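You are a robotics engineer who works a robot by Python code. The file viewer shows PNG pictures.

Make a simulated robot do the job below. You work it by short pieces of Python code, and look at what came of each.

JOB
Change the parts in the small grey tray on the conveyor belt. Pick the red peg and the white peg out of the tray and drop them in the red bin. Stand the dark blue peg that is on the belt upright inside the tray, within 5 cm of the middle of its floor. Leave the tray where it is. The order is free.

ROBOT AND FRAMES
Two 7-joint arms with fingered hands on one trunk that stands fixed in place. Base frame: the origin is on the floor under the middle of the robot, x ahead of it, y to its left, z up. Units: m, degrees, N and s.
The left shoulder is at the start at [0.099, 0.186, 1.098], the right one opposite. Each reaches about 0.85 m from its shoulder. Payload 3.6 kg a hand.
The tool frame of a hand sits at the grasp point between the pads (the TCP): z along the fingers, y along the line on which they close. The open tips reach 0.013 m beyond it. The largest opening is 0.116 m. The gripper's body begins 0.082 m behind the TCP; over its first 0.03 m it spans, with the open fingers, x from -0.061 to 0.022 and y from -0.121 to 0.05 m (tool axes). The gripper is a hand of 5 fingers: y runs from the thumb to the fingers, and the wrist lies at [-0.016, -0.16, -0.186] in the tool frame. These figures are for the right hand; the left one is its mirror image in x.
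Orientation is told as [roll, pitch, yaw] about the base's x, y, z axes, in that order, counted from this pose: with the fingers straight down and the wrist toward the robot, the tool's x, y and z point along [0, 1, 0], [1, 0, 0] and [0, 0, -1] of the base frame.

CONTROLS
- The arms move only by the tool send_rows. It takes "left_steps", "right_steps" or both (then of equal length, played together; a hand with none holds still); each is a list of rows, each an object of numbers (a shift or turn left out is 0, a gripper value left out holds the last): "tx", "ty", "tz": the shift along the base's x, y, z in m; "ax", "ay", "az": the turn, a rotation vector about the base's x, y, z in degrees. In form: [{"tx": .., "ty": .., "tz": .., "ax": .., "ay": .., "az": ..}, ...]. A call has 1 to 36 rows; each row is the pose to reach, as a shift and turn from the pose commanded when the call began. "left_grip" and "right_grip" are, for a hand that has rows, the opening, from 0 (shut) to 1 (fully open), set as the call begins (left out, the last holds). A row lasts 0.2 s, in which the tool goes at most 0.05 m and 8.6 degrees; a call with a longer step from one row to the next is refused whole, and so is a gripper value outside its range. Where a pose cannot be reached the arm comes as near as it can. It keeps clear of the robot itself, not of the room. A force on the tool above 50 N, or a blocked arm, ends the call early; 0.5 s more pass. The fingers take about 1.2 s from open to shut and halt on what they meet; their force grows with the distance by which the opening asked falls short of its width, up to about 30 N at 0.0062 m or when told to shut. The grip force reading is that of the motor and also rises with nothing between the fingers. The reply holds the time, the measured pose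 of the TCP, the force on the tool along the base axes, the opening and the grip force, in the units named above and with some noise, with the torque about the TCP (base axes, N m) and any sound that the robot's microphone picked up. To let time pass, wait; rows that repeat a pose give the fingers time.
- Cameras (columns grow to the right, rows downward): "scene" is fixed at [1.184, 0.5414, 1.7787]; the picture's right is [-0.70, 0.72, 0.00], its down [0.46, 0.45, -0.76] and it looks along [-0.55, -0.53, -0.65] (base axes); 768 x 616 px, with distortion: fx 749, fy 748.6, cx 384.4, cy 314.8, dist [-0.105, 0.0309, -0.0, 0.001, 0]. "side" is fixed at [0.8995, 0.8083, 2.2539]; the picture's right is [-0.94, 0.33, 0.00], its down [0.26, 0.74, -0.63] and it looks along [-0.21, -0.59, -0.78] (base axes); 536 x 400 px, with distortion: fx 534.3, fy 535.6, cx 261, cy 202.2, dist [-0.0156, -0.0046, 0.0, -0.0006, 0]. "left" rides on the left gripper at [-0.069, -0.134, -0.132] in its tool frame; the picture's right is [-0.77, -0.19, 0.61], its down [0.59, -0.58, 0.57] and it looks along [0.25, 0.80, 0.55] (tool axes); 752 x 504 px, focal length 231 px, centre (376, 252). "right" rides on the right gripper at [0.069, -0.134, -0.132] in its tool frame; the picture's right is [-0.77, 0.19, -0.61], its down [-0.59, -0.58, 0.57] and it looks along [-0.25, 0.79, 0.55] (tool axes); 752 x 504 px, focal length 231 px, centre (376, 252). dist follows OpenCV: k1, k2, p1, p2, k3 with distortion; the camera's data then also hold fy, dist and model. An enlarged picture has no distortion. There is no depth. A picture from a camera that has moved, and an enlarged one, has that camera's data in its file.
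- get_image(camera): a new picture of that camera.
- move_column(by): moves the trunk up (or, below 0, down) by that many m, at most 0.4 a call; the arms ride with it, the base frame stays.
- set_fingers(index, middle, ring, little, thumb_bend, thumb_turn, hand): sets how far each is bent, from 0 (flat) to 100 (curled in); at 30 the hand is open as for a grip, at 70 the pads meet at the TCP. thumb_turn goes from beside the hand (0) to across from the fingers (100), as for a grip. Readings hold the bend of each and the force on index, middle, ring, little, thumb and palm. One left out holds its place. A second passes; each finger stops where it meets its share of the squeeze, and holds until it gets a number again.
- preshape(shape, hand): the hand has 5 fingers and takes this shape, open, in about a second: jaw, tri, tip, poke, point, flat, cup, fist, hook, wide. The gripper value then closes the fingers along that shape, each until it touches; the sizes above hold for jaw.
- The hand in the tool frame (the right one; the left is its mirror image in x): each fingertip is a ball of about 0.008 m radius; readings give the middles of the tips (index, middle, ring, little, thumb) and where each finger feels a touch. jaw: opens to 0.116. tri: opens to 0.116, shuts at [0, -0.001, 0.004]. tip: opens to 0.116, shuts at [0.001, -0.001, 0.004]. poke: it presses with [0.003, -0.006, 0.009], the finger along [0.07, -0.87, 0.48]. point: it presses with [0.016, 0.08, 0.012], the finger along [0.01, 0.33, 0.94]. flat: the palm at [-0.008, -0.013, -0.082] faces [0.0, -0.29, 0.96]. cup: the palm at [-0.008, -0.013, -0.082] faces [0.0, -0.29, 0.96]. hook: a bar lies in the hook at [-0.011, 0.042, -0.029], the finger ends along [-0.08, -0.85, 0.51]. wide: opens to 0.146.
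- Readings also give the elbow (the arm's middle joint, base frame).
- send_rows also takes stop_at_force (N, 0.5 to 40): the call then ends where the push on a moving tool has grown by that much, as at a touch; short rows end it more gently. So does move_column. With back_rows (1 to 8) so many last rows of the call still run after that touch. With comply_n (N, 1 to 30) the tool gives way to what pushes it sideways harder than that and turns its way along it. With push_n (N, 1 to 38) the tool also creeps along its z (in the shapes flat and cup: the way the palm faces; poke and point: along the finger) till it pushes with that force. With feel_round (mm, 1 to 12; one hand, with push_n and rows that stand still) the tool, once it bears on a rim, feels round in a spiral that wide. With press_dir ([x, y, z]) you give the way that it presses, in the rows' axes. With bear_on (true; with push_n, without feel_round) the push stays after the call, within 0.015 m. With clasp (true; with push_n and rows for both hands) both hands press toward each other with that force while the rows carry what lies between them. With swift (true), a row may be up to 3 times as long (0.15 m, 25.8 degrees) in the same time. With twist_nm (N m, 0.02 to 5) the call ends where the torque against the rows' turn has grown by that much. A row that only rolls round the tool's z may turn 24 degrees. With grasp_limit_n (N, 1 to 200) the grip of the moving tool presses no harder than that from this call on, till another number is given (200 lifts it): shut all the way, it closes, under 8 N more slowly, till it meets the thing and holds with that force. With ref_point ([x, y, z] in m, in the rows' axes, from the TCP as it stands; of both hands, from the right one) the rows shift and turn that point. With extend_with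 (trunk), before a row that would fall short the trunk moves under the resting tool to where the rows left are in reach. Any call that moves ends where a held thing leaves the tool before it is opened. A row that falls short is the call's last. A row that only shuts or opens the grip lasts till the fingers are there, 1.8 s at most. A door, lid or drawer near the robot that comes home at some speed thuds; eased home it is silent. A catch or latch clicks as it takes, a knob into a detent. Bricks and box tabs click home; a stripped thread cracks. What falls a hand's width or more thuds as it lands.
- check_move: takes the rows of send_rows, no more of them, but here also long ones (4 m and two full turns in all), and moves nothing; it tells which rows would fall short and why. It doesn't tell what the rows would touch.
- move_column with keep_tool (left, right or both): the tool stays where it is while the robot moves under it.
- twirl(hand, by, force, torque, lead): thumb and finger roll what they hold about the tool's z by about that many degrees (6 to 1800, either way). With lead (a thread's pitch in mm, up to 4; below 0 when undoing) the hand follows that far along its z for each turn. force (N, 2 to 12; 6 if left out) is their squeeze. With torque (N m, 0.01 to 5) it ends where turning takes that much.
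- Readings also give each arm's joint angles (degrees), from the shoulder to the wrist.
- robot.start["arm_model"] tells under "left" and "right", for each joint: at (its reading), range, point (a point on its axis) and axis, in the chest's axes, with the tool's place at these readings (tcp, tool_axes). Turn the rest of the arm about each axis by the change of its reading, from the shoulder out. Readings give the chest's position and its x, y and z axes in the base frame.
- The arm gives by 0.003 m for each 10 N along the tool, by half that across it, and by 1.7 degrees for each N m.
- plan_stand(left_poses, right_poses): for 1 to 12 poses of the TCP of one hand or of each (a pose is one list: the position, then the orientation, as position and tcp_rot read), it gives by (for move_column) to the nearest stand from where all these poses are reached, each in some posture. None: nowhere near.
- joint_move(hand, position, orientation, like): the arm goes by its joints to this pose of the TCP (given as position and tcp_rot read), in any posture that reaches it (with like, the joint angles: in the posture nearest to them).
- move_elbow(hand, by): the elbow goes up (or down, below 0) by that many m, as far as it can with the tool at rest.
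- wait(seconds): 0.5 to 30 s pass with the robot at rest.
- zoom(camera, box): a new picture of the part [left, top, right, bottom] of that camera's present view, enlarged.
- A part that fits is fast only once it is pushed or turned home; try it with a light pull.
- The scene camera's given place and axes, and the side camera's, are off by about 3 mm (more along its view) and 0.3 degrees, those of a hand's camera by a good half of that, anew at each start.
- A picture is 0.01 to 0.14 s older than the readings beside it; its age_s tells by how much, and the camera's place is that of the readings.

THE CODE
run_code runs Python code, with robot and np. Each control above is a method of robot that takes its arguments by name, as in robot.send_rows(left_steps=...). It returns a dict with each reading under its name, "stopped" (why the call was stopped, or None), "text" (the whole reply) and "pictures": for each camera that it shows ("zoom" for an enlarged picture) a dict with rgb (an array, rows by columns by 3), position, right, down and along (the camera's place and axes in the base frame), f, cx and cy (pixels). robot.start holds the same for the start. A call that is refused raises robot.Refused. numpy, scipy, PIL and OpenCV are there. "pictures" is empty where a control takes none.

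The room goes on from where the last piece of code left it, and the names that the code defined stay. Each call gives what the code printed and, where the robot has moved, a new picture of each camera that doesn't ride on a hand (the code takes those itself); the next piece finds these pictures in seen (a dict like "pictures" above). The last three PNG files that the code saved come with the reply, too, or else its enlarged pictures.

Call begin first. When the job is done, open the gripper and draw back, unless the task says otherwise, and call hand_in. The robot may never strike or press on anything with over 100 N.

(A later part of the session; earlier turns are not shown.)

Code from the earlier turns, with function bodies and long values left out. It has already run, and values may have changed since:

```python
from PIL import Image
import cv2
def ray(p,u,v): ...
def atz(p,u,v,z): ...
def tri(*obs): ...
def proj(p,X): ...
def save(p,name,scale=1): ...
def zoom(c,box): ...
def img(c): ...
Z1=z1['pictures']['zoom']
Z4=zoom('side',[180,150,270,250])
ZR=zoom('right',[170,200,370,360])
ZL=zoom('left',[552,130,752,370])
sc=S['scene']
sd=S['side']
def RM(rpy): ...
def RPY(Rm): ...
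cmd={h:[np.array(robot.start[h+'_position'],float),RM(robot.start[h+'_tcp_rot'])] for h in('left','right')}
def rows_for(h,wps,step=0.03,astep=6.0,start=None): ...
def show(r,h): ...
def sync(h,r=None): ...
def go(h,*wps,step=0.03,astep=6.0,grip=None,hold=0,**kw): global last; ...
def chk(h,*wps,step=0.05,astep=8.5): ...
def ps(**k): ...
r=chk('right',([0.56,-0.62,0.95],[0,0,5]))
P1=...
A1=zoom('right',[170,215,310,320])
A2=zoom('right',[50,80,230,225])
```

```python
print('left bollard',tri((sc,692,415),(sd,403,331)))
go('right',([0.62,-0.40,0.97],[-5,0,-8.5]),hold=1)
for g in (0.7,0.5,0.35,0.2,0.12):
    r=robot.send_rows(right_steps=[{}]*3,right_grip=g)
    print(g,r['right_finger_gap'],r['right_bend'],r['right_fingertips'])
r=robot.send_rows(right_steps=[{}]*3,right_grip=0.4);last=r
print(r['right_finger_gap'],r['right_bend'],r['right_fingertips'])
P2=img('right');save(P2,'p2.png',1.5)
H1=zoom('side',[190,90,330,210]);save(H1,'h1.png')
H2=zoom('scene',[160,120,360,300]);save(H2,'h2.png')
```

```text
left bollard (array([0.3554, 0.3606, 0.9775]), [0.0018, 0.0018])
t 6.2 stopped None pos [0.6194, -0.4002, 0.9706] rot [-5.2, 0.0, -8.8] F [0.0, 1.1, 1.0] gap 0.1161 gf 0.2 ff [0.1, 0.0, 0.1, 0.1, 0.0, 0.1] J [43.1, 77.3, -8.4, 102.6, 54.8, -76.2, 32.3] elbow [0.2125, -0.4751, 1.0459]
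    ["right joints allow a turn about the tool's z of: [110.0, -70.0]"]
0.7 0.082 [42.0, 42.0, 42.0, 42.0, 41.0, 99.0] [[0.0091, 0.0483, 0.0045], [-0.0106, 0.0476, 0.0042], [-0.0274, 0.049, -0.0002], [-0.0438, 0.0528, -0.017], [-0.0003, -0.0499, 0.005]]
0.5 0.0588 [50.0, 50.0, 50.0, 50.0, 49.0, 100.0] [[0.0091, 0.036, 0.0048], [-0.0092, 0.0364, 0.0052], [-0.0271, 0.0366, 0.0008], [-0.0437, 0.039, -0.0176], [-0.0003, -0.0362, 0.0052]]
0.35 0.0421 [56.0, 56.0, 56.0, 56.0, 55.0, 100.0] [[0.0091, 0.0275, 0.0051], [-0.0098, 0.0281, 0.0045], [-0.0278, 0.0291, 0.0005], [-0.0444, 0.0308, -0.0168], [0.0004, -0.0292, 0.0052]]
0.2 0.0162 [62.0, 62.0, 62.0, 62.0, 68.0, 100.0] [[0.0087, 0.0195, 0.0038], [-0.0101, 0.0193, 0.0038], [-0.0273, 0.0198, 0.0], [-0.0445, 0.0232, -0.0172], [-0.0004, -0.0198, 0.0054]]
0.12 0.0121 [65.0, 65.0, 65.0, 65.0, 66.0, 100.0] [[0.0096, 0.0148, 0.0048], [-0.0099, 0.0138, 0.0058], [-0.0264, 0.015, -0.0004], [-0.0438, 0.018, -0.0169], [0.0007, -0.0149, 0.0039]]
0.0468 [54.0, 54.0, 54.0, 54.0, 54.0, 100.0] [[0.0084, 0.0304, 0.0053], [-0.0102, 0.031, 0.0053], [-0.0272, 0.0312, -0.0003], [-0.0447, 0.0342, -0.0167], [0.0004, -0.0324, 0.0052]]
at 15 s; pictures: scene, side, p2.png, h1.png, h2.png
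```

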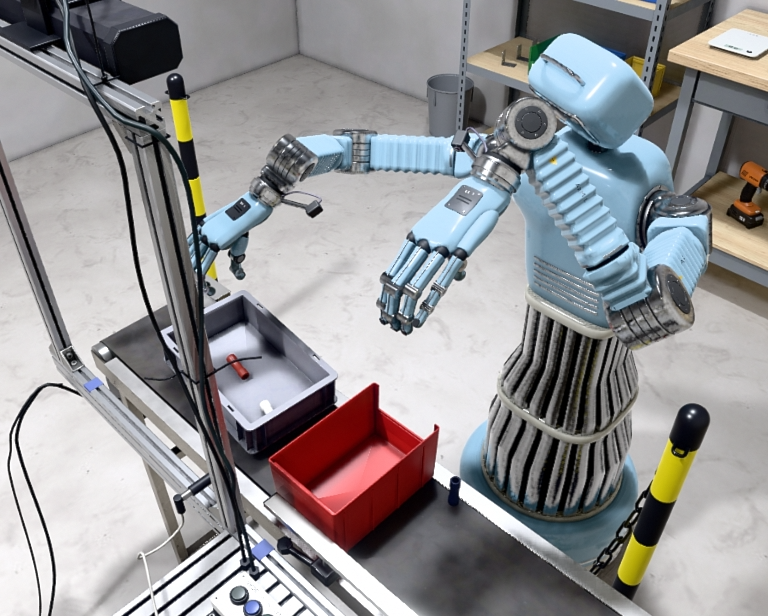

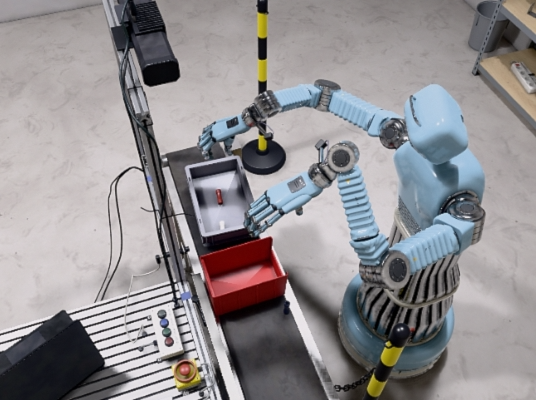

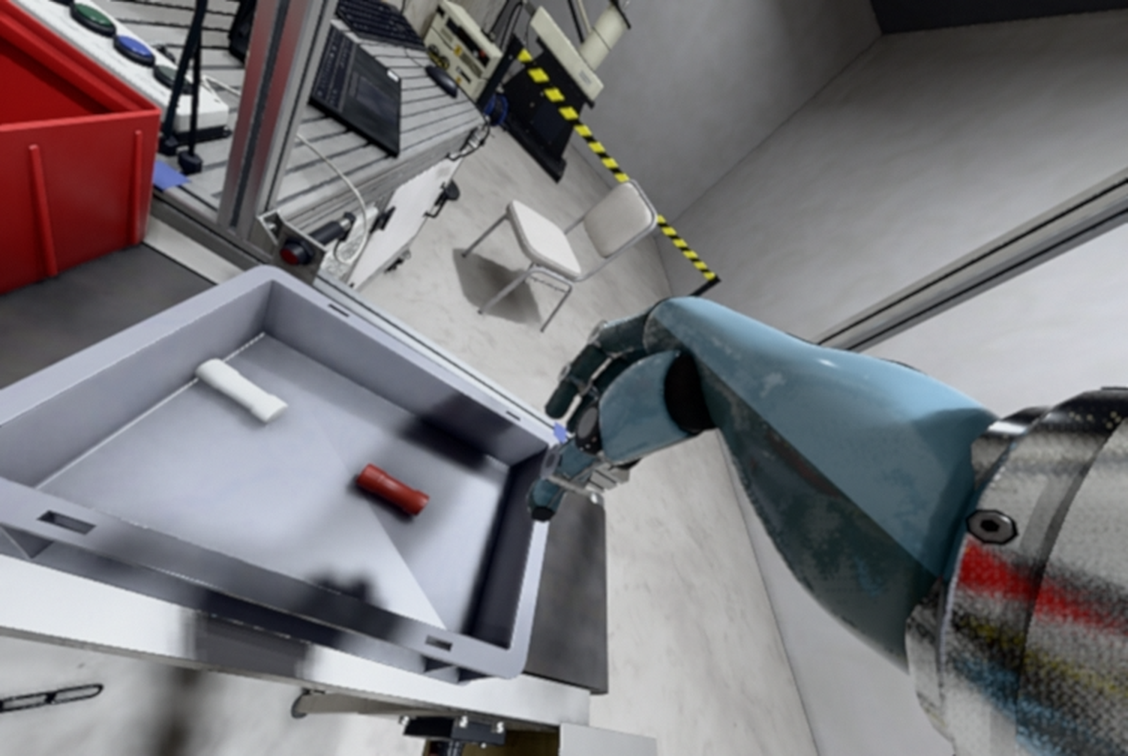

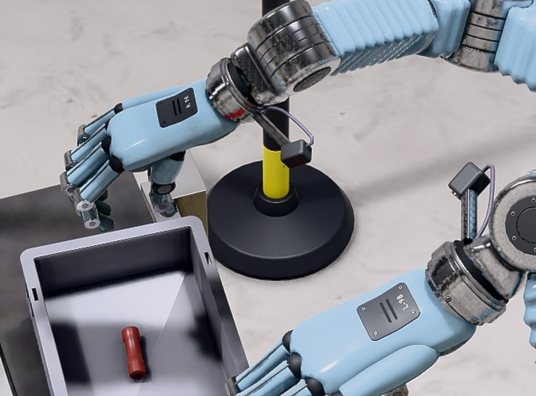

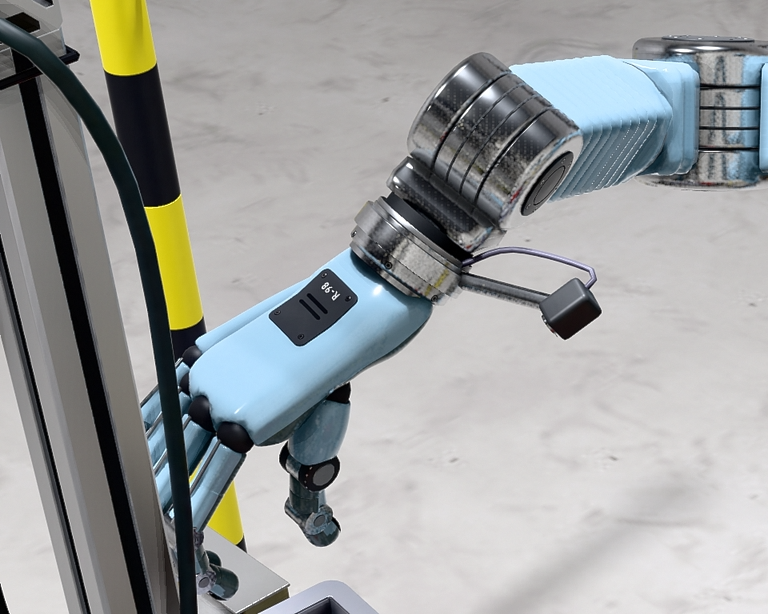

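```python
A3=zoom('right',[115,225,305,355]);save(A3,'a3.png')
r=chk('left',([0.58,0.2,1.24],[0,0,0]),([0.55,0.36,1.27],[0,0,0]))
go('left',([0.58,0.2,1.24],[0,0,0]))
```

```text
every row is in reach
left fingertips at the last pose, as now bent (base frame): [[0.616, 0.352, 1.265], [0.616, 0.371, 1.265], [0.616, 0.389, 1.27], [0.616, 0.405, 1.29], [0.483, 0.361, 1.265]]
t 16.8 stopped None pos [0.5778, 0.201, 1.2386] rot [-0.1, 0.2, 0.0] F [-0.5, 0.3, 0.1] gap 0.1157 gf 0.1 ff [0.0, 0.1, 0.0, 0.1, 0.0, 0.0] J [108.9, 70.4, -38.6, 92.7, 75.1, -102.5, 42.3] elbow [0.3059, 0.3863, 1.2196]
    ["left joints allow a turn about the tool's z of: [80.0, -90.0]"]
at 17 s; pictures: scene, side, a3.png
```

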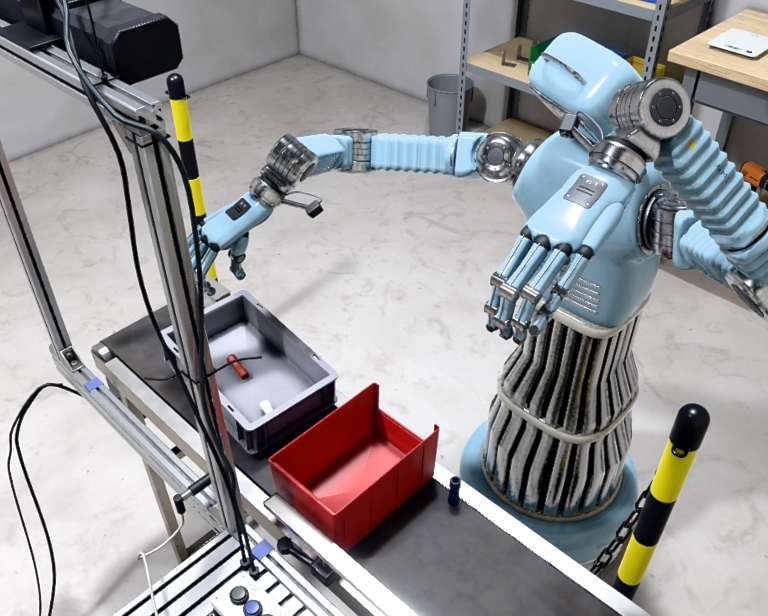

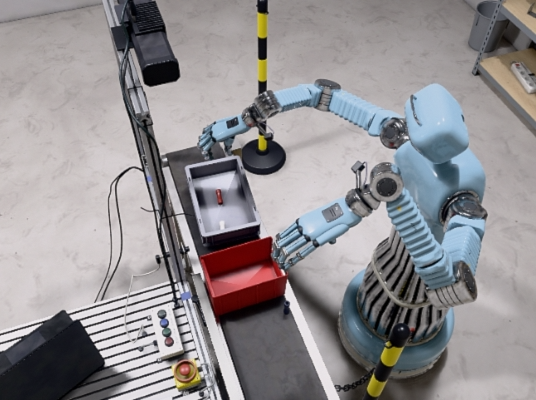

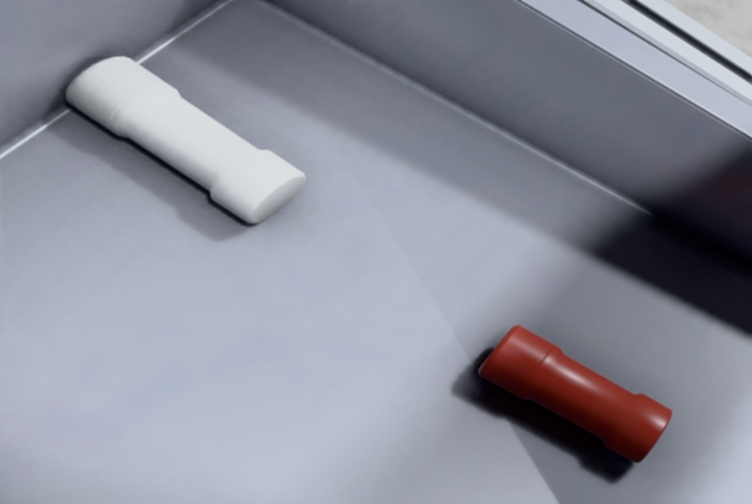

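```python
print('red -y',tri((A3,654,435),(A2,547,434),(ZR,463,313)),tri((A3,654,435),(A2,547,434),(Z1,324,250),(Z4,241,160)))
print('red +y',tri((A3,499,349),(A2,428,336),(ZR,400,272)),tri((A3,499,349),(A2,428,336),(Z1,373,309),(ZL,682,246)))
print('white -y',tri((A3,278,199),(A2,296,200),(ZR,322,198),(ZL,548,296)))
print('white +y',tri((A3,99,79),(A2,190,98),(ZR,260,151)))
print('dia red', np.linalg.norm(atz(A3,671,411,.795)-atz(A3,637,461,.795)))
Rt=RM([-5,0,-8.5]);nrm=-Rt[:,2];print(nrm)
red=np.array([0.6455,-0.366,0.792])
chk('right',(red+nrm*0.10,Rt),(red+nrm*0.005,Rt))
go('right',(red+nrm*0.085,Rt),step=0.02,hold=2)
P3=img('right');save(P3,'p3.png',1.5)
H1=zoom('side',[175,130,285,240]);save(H1,'h1.png')
H2=zoom('scene',[160,240,340,420]);save(H2,'h2.png')
```

```text
red -y (array([ 0.639 , -0.3946,  0.798 ]), [0.0013, 0.0012, 0.0021]) (array([ 0.6414, -0.3955,  0.795 ]), [0.0017, 0.0022, 0.0043, 0.0031])
red +y (array([ 0.6456, -0.3394,  0.7926]), [0.0014, 0.0015, 0.0028]) (array([ 0.6512, -0.3384,  0.7885]), [0.0032, 0.0027, 0.0017, 0.0018])
white -y (array([ 0.6668, -0.2626,  0.7838]), [0.0018, 0.0009, 0.0009, 0.0008])
white +y (array([ 0.6759, -0.2081,  0.7817]), [0.0014, 0.0013, 0.0024])
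dia red 0.020375791923204985
[0.0129 0.0862 0.9962]
every row is in reach
right fingertips at the last pose, as now bent (base frame): [[0.677, -0.36, 0.792], [0.675, -0.379, 0.794], [0.674, -0.396, 0.8], [0.673, -0.411, 0.818], [0.614, -0.36, 0.793]]
t 18.5 stopped None pos [0.6452, -0.3552, 0.8777] rot [-5.1, 0.0, -8.8] F [-1.2, -0.2, 0.5] gap 0.0468 gf 0.1 ff [0.1, 0.0, 0.1, 0.0, 0.0, 0.1] J [41.6, 66.6, -17.4, 102.4, 40.4, -71.5, 38.7] elbow [0.2347, -0.4546, 0.9924]
    ["right joints allow a turn about the tool's z of: [60.0, -70.0]"]
at 19 s; pictures: scene, side, p3.png, h1.png, h2.png
```

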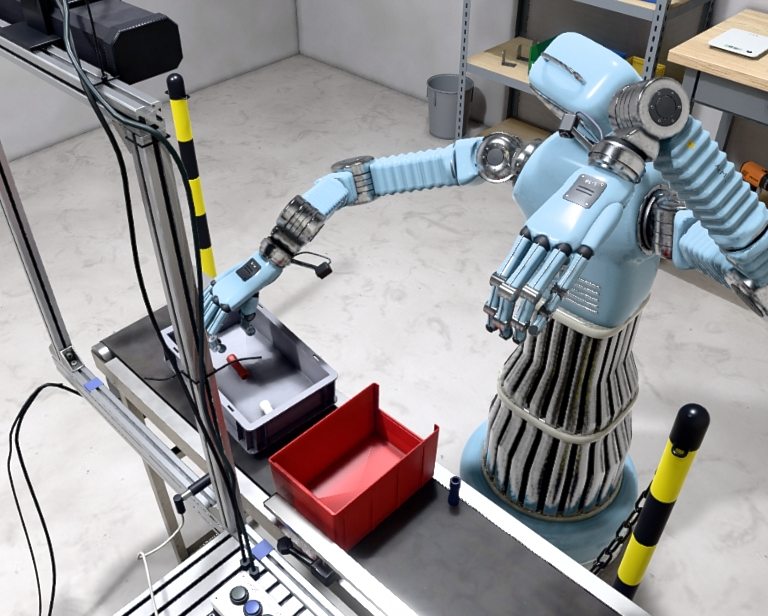

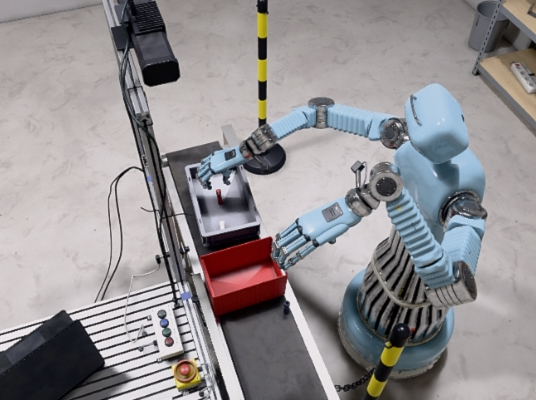

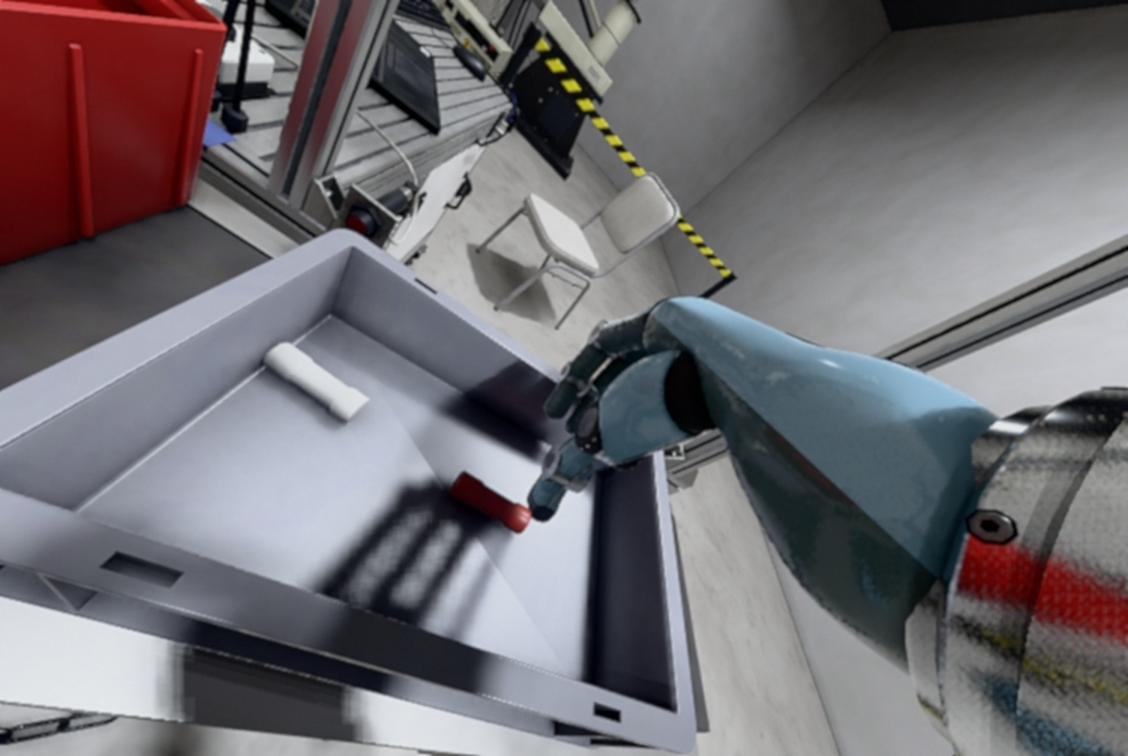

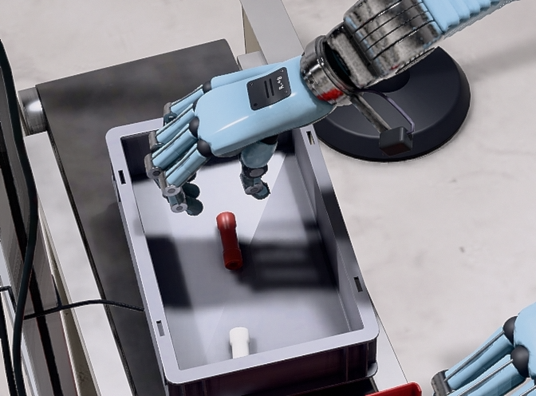

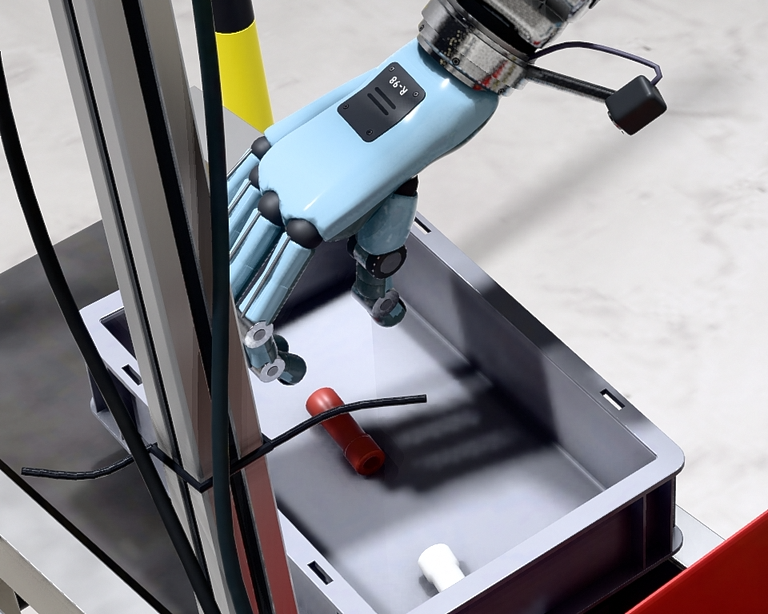

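```python
r=robot.wait(seconds=0.5);last=r;show(r,'right');print(cmd['right'][0])
def tool(h,X,r=None):
    r=r or last
    return RM(r[h+'_tcp_rot']).T@(np.array(X)-r[h+'_position'])
def base(h,x,r=None):
    r=r or last
    return RM(r[h+'_tcp_rot'])@np.array(x)+r[h+'_position']
def onplane(p,u,v,P,n):
    o,d=ray(p,u,v);return o+d*((P-o)@n)/(d@n)
Rm=RM(r['right_tcp_rot'])
for nm,(u,v) in dict(pip=(259,335),dip=(271,371),mcp=(303,233),thumb_ip=(386,307),thumb_mcp=(389,262)).items():
    print(nm,tool('right',onplane(H2,u,v,base('right',[0.017,0,0]),Rm[:,0])))
A4=zoom('right',[280,260,400,370]);
def mark(p,pts,name,scale=1):
    im=np.ascontiguousarray(p['rgb']).copy()
    if scale!=1: im=cv2.resize(im,None,fx=scale,fy=scale,interpolation=cv2.INTER_CUBIC)
    for X in pts:
        u,v=proj(p,X)*scale
        cv2.drawMarker(im,(int(round(u)),int(round(v))),(0,255,0),cv2.MARKER_CROSS,10,1)
    Image.fromarray(im).save(name)
tips=[base('right',t) for t in r['right_fingertips']]
pts=tips+[[0.641,-0.3945,0.795],[0.6495,-0.338,0.790]]
mark(A4,pts,'a4.png');mark(H2,pts,'h2.png');mark(H1,pts,'h1.png')
```

```text
t 19.0 stopped None pos [0.6452, -0.3554, 0.8778] rot [-5.1, 0.0, -8.8] F [0.3, -0.5, -0.1] gap 0.0468 gf 0.1 ff [0.0, 0.0, 0.0, 0.0, 0.0, 0.0] J [41.6, 66.6, -17.4, 102.4, 40.5, -71.5, 38.7] elbow [0.2347, -0.4546, 0.9924]
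[ 0.6466 -0.3587  0.8767]
pip [ 0.017   0.0538 -0.0354]
dip [ 0.017   0.0503 -0.0063]
mcp [ 0.017   0.0227 -0.0913]
thumb_ip [ 0.017  -0.0184 -0.0148]
thumb_mcp [ 0.017  -0.0228 -0.046 ]
at 19 s; pictures: scene, side, a4.png, h2.png, h1.png
```

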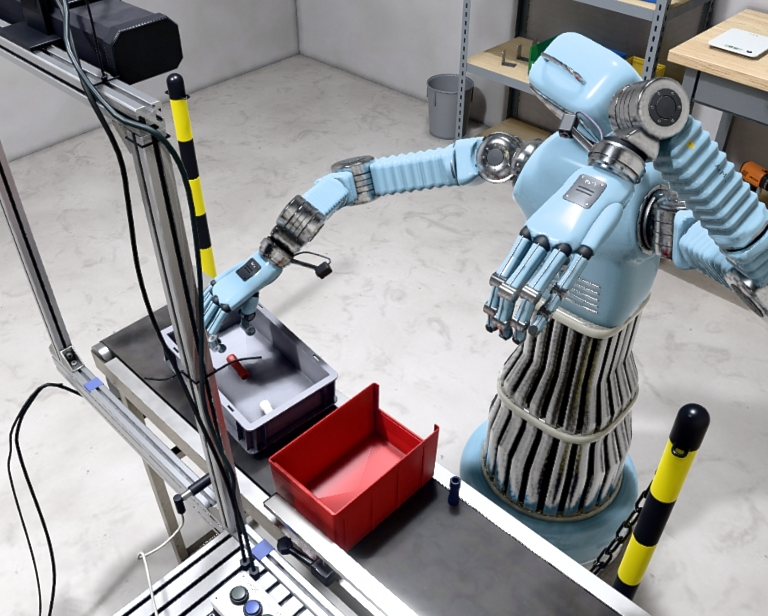

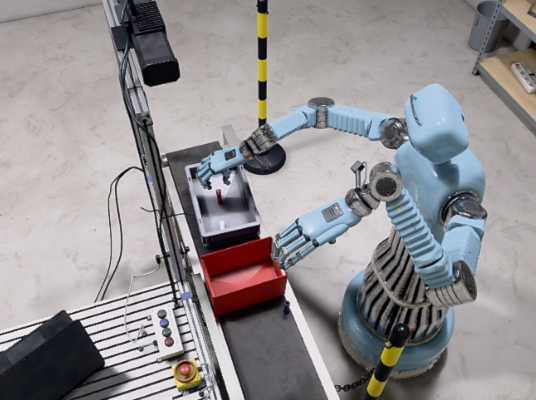

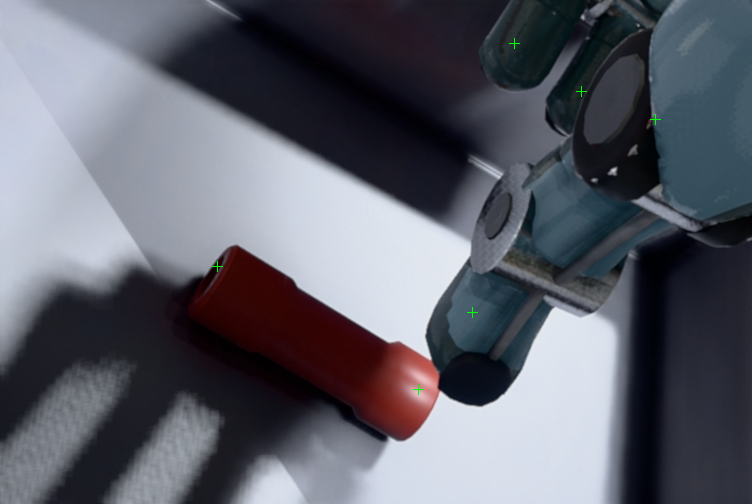

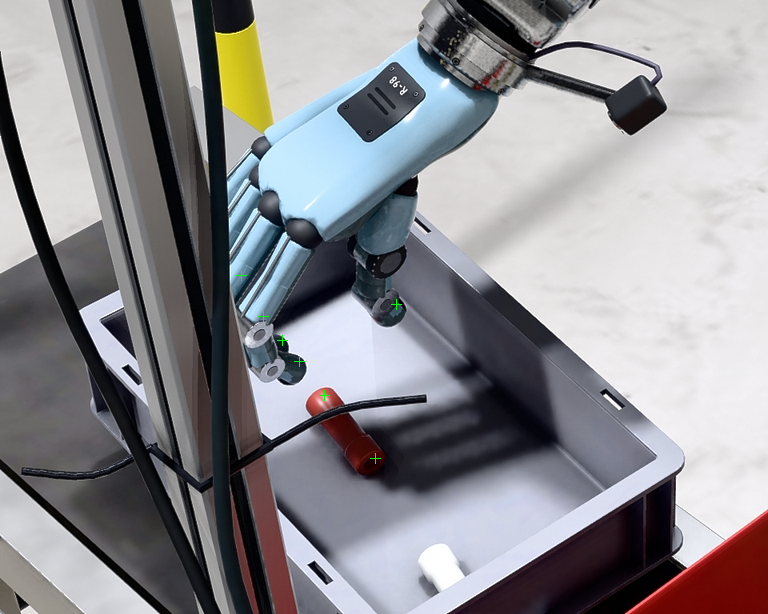

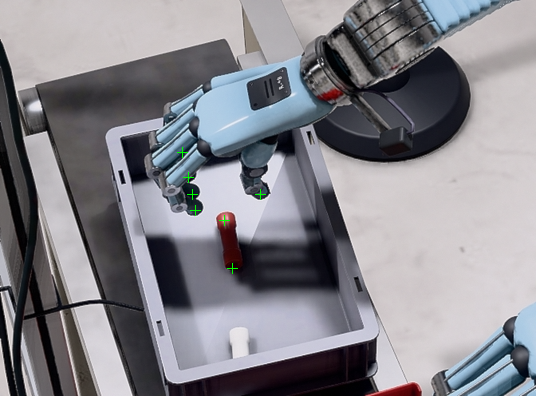

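```python
print('red +y',tri((A4,213,283),(A3,499,349),(A2,428,336),(ZR,400,272)))
print('red -y',tri((A4,418,402),(A3,654,435),(A2,547,434),(ZR,463,313)))
sync('right')
red=np.array([0.643,-0.366,0.792])
go('right',(red+nrm*0.03,Rt),step=0.012,hold=2)
A5=zoom('right',[290,230,420,360]);tips=[base('right',t) for t in last['right_fingertips']]
pts=tips+[[0.639,-0.3945,0.795],[0.647,-0.338,0.790]]
mark(A5,pts,'a5.png')
H1=zoom('side',[185,160,265,240]);mark(H1,pts,'h1.png')
H2=zoom('scene',[190,300,300,410]);mark(H2,pts,'h2.png')
```

```text
red +y (array([ 0.6458, -0.339 ,  0.7915]), [0.0014, 0.0019, 0.002, 0.0023])
red -y (array([ 0.6387, -0.3945,  0.7974]), [0.0017, 0.0016, 0.0018, 0.0017])
t 20.8 stopped None pos [0.6443, -0.3657, 0.8193] rot [-5.2, 0.0, -8.2] F [-0.3, 0.6, 0.0] gap 0.0468 gf 0.1 ff [0.1, 0.0, 0.1, 0.1, 0.1, 0.0] J [36.0, 64.0, -18.6, 99.7, 36.1, -64.0, 38.4] elbow [0.219, -0.4485, 0.9644]
    ["right joints allow a turn about the tool's z of: [70.0, -70.0]"]
at 21 s; pictures: scene, side, a5.png, h1.png, h2.png
```

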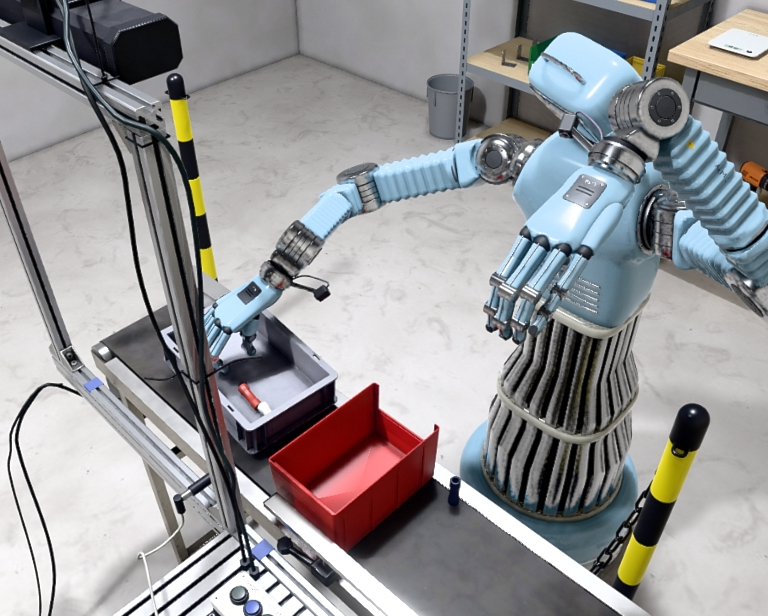

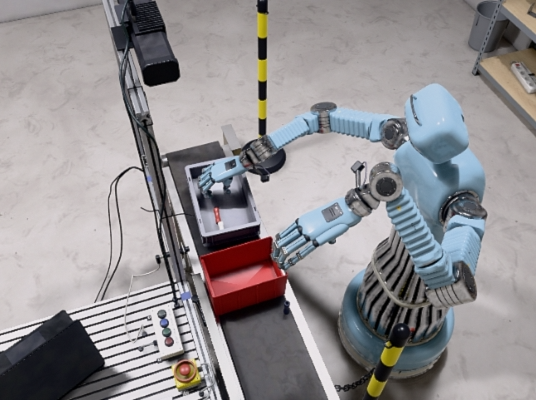

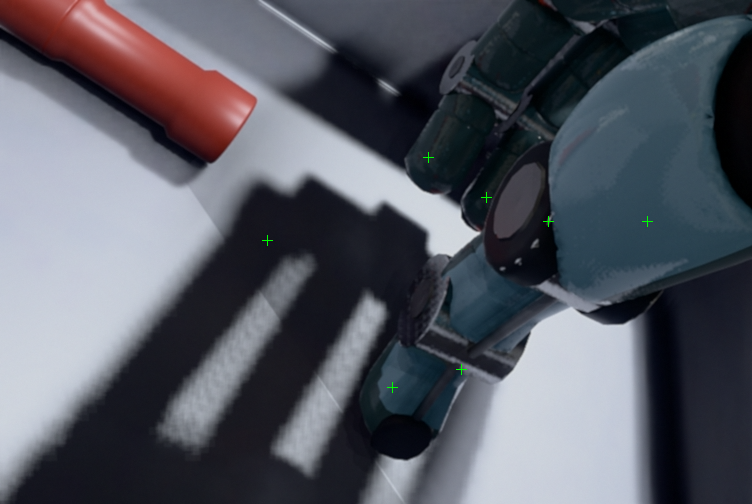

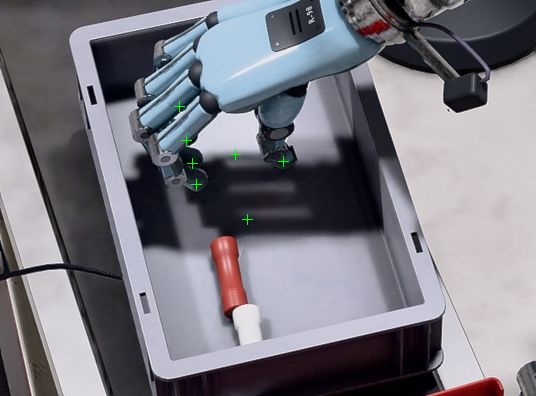

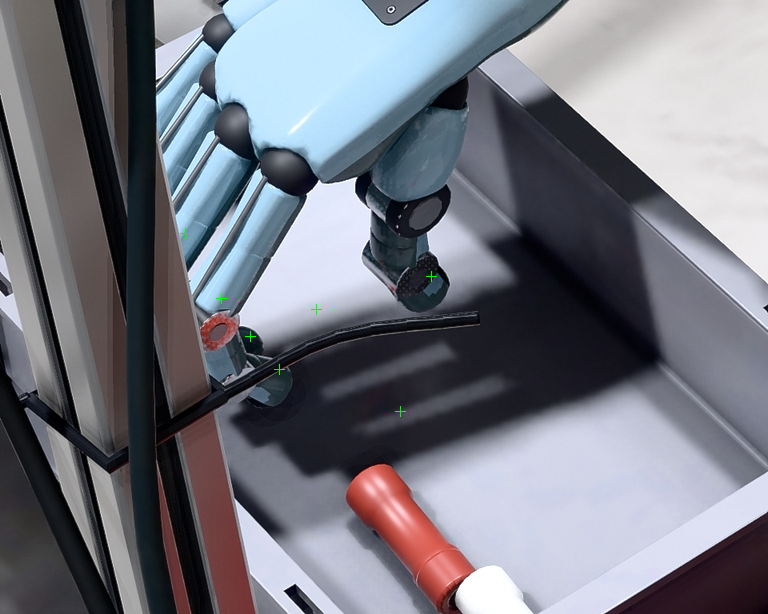

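```python
r=robot.wait(seconds=1.0);last=r;show(r,'right')
N1=zoom('scene',[150,280,350,470]);N4=zoom('side',[180,150,270,250])
Image.fromarray(((N1['rgb'].astype(int)+Z1['rgb'])//2).astype(np.uint8)).save('b1.png')
Image.fromarray(((N4['rgb'].astype(int)+Z4['rgb'])//2).astype(np.uint8)).save('b4.png')
P4=img('right');save(P4,'p4.png',1.5)
```

```text
t 21.8 stopped None pos [0.6443, -0.3656, 0.8194] rot [-5.2, 0.0, -8.2] F [-0.5, 0.5, 0.0] gap 0.0468 gf 0.1 ff [0.1, 0.1, 0.1, 0.0, 0.0, 0.1] J [36.0, 64.0, -18.6, 99.7, 36.1, -64.0, 38.4] elbow [0.219, -0.4485, 0.9644]
at 22 s; pictures: scene, side, b1.png, b4.png, p4.png
```

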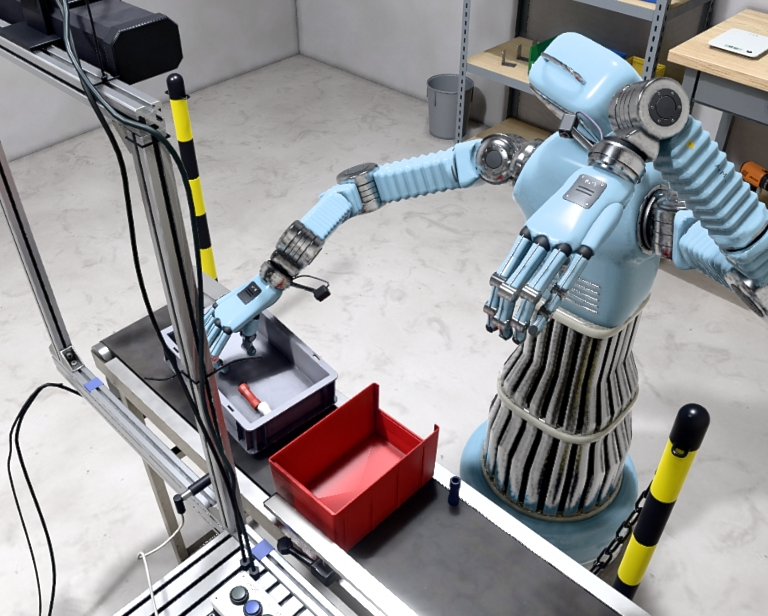

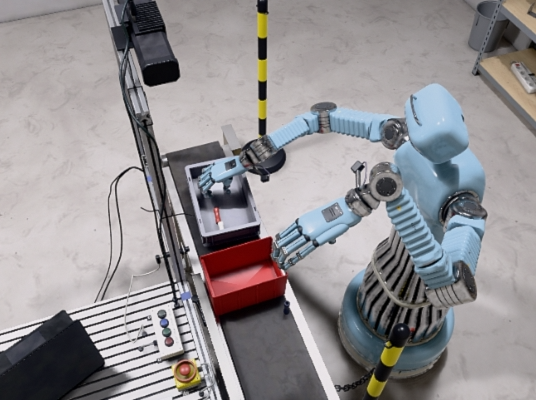

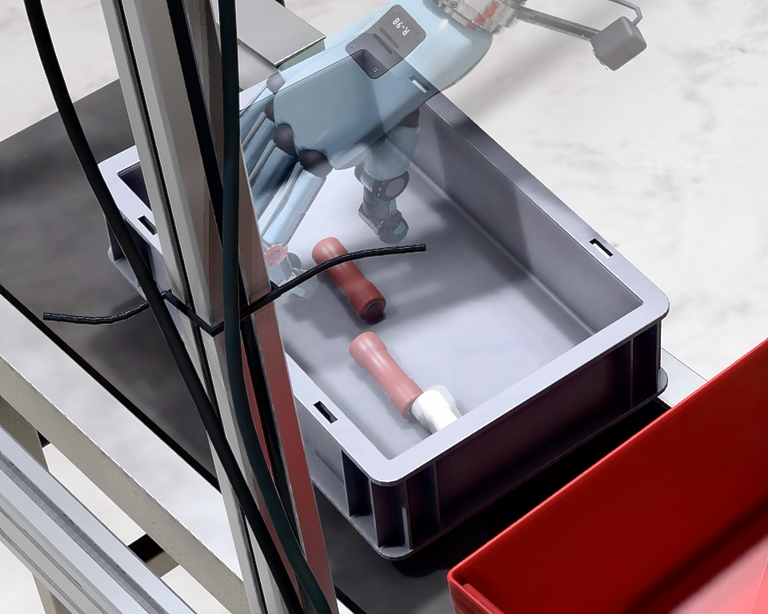

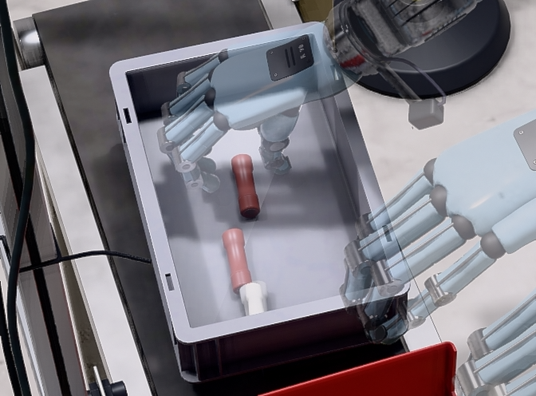

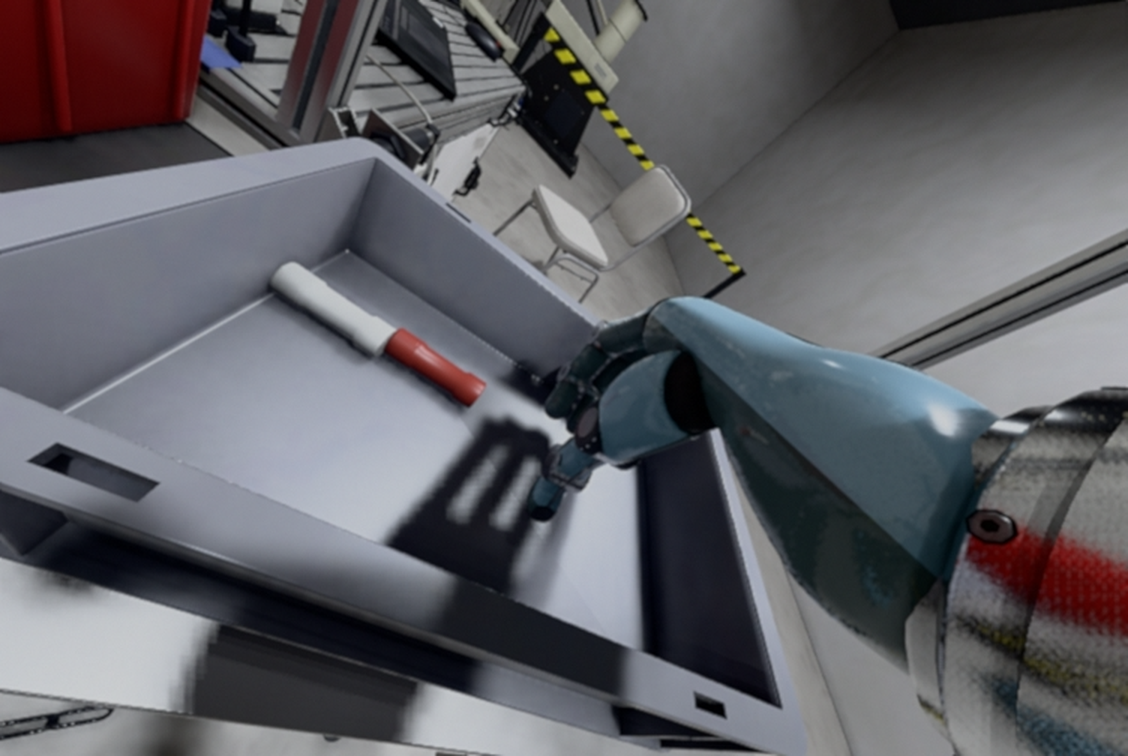

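```python
A6=zoom('right',[165,160,340,285]);save(A6,'a6.png')
go('right',([0.650,-0.345,0.85],Rt),([0.66,-0.29,0.86],Rt),step=0.015,hold=2)
A7=zoom('right',[220,220,390,340]);save(A7,'a7.png')
H2=zoom('scene',[215,360,295,430]);save(H2,'h2.png')
```

```text
t 23.8 stopped None pos [0.6596, -0.2927, 0.8608] rot [-5.3, 0.0, -8.2] F [-0.7, -0.8, 0.4] gap 0.0468 gf 0.1 ff [0.0, 0.1, 0.0, 0.1, 0.1, 0.0] J [47.0, 57.7, -23.0, 102.9, 32.2, -76.8, 42.9] elbow [0.2701, -0.4212, 0.9618]
    ["right joints allow a turn about the tool's z of: [50.0, -80.0]"]
at 24 s; pictures: scene, side, a6.png, a7.png, h2.png
```

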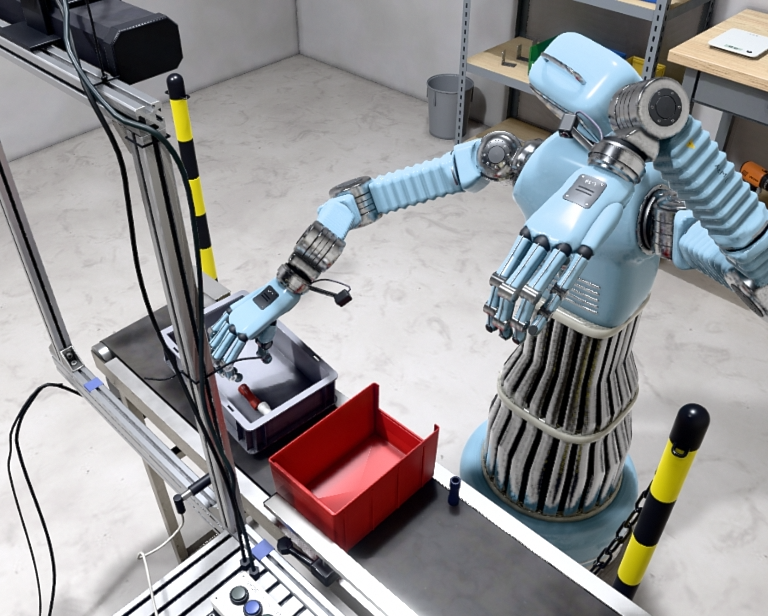

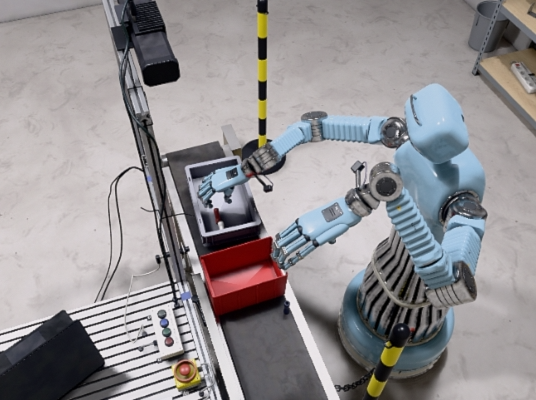

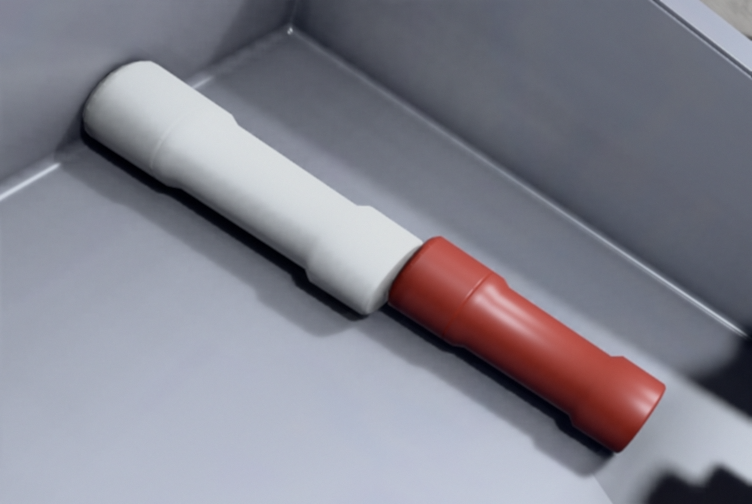

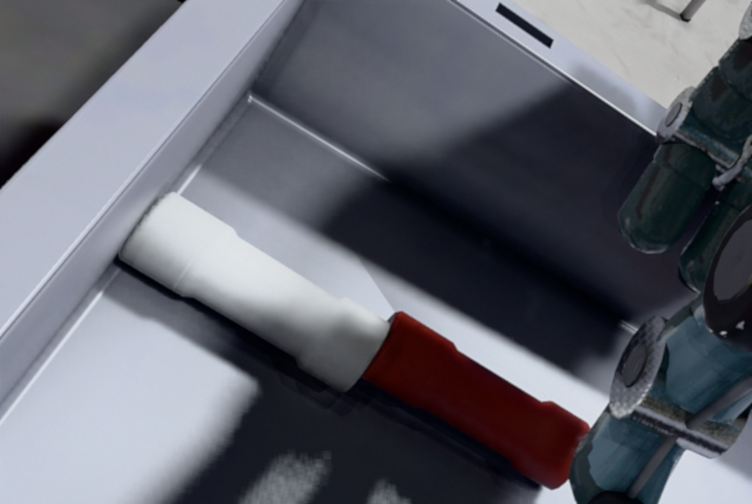

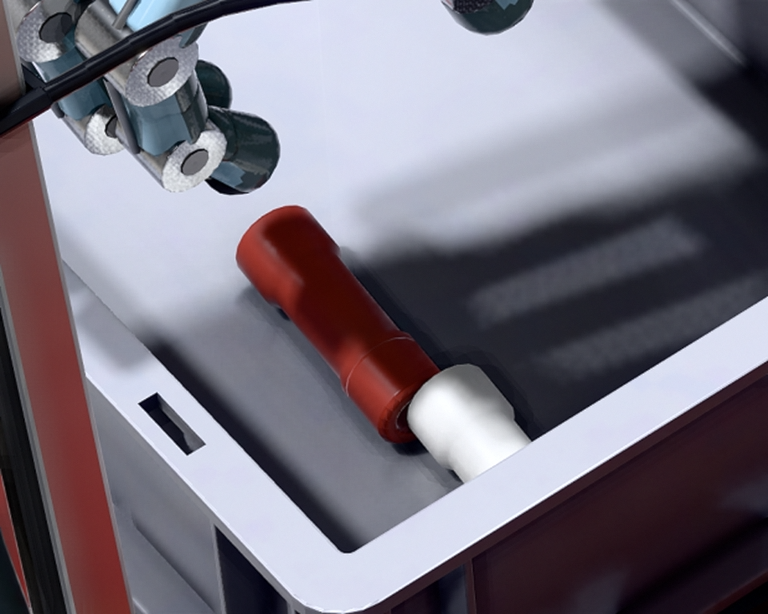

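```python
print('floor corner',tri((A6,290,30),(A7,250,95)),tri((A6,290,30),(A7,250,95),(A2,362,121),(ZR,310,116)))
print('red +y',tri((A6,413,268),(A7,381,344)))
print('red -y',tri((A6,641,419),(A7,573,456)))
print('white +y',tri((A6,117,95),(A7,147,223)))
print('white -y',tri((A6,394,277),(A7,367,356)))
# scene camera bias from index tip
it=base('right',last['right_fingertips'][0]);print(proj(H2,it),'seen ~ (240,152)',H2['f'])
d=proj(H2,it)-np.array([240,152])
print('red +y',tri((A6,413,268),(A7,381,344),(H2,415+d[0],407+d[1])))
print('red -y',tri((A6,641,419),(A7,573,456),(H2,272+d[0],238+d[1])))
print('white -y',tri((A6,394,277),(A7,367,356),(H2,446+d[0],396+d[1])))
```

```text
floor corner (array([ 0.7366, -0.2099,  0.7694]), [0.0001, 0.0001]) (array([ 0.7358, -0.2095,  0.7707]), [0.0008, 0.0004, 0.0006, 0.001])
red +y (array([ 0.6763, -0.2644,  0.785 ]), [0.0001, 0.0001])
red -y (array([ 0.6702, -0.3216,  0.7902]), [0.0004, 0.0004])
white +y (array([ 0.6785, -0.2053,  0.7797]), [0.0004, 0.0004])
white -y (array([ 0.6724, -0.2626,  0.7839]), [0.0001, 0.0001])
[260.2848 122.0932] seen ~ (240,152) 6493.4
red +y (array([ 0.6752, -0.2643,  0.7864]), [0.0003, 0.0004, 0.0002])
red -y (array([ 0.6686, -0.3205,  0.792 ]), [0.0005, 0.0007, 0.0003])
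white -y (array([ 0.6695, -0.2619,  0.7873]), [0.0008, 0.0008, 0.0004])
at 24 s; pictures: none, as the robot has not moved
```

```python
Rm=RM(last['right_tcp_rot'])
for nm,(u,v) in dict(pip=(162,72),dip=(194,162)).items():
    print(nm,tool('right',onplane(H2,u+d[0],v+d[1],base('right',[0.018,0,0]),Rm[:,0])))
scbias=d/H2['f']
Rt=RM([-5,-3,-6]);
red=np.array([0.6715,-0.294,0.788])
sync('right')
go('right',(red+nrm*0.06,Rt),grip=0.32,step=0.01,hold=3)
go('right',(red+nrm*0.028,Rt),step=0.01,hold=2,stop_at_force=4)
def look3(pts=(),sb=[215,340,305,420],db=[190,185,250,240],rb=[280,220,420,360]):
    global A5,H1,H2
    tips=[base('right',t) for t in last['right_fingertips']]
    pts=tips+list(pts)
    A5=zoom('right',rb);mark(A5,pts,'a5.png')
    H1=zoom('side',db);mark(H1,pts,'h1.png')
    H2=zoom('scene',sb);H2=dict(H2);H2['cx']-=scbias[0]*H2['f'];H2['cy']-=scbias[1]*H2['f'];mark(H2,pts,'h2.png')
look3([[0.676,-0.2644,0.785],[0.6695,-0.321,0.791]],sb=[195,340,295,420])
```

```text
pip [ 0.018   0.0492 -0.0398]
dip [ 0.018   0.0449 -0.0104]
t 24.9 stopped None pos [0.6738, -0.2878, 0.8469] rot [-4.8, -2.9, -6.1] F [-0.5, 0.4, -0.1] gap 0.0372 gf 0.1 ff [0.0, 0.0, 0.0, 0.0, 0.0, 0.0] J [45.3, 56.6, -23.6, 101.3, 29.5, -70.7, 41.9] elbow [0.2646, -0.4179, 0.9573]
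    ["right joints allow a turn about the tool's z of: [90.0, -80.0]"]
t 26.9 stopped None pos [0.6744, -0.2907, 0.8149] rot [-4.9, -2.9, -6.1] F [0.2, 0.2, 0.3] gap 0.038 gf 0.2 ff [0.0, 0.9, 0.1, 0.0, 0.0, 0.0] J [43.0, 55.7, -25.4, 99.7, 26.8, -66.8, 43.2] elbow [0.2568, -0.4164, 0.943]
    ["right joints allow a turn about the tool's z of: [90.0, -80.0]"]
at 27 s; pictures: scene, side, a5.png, h1.png, h2.png
```

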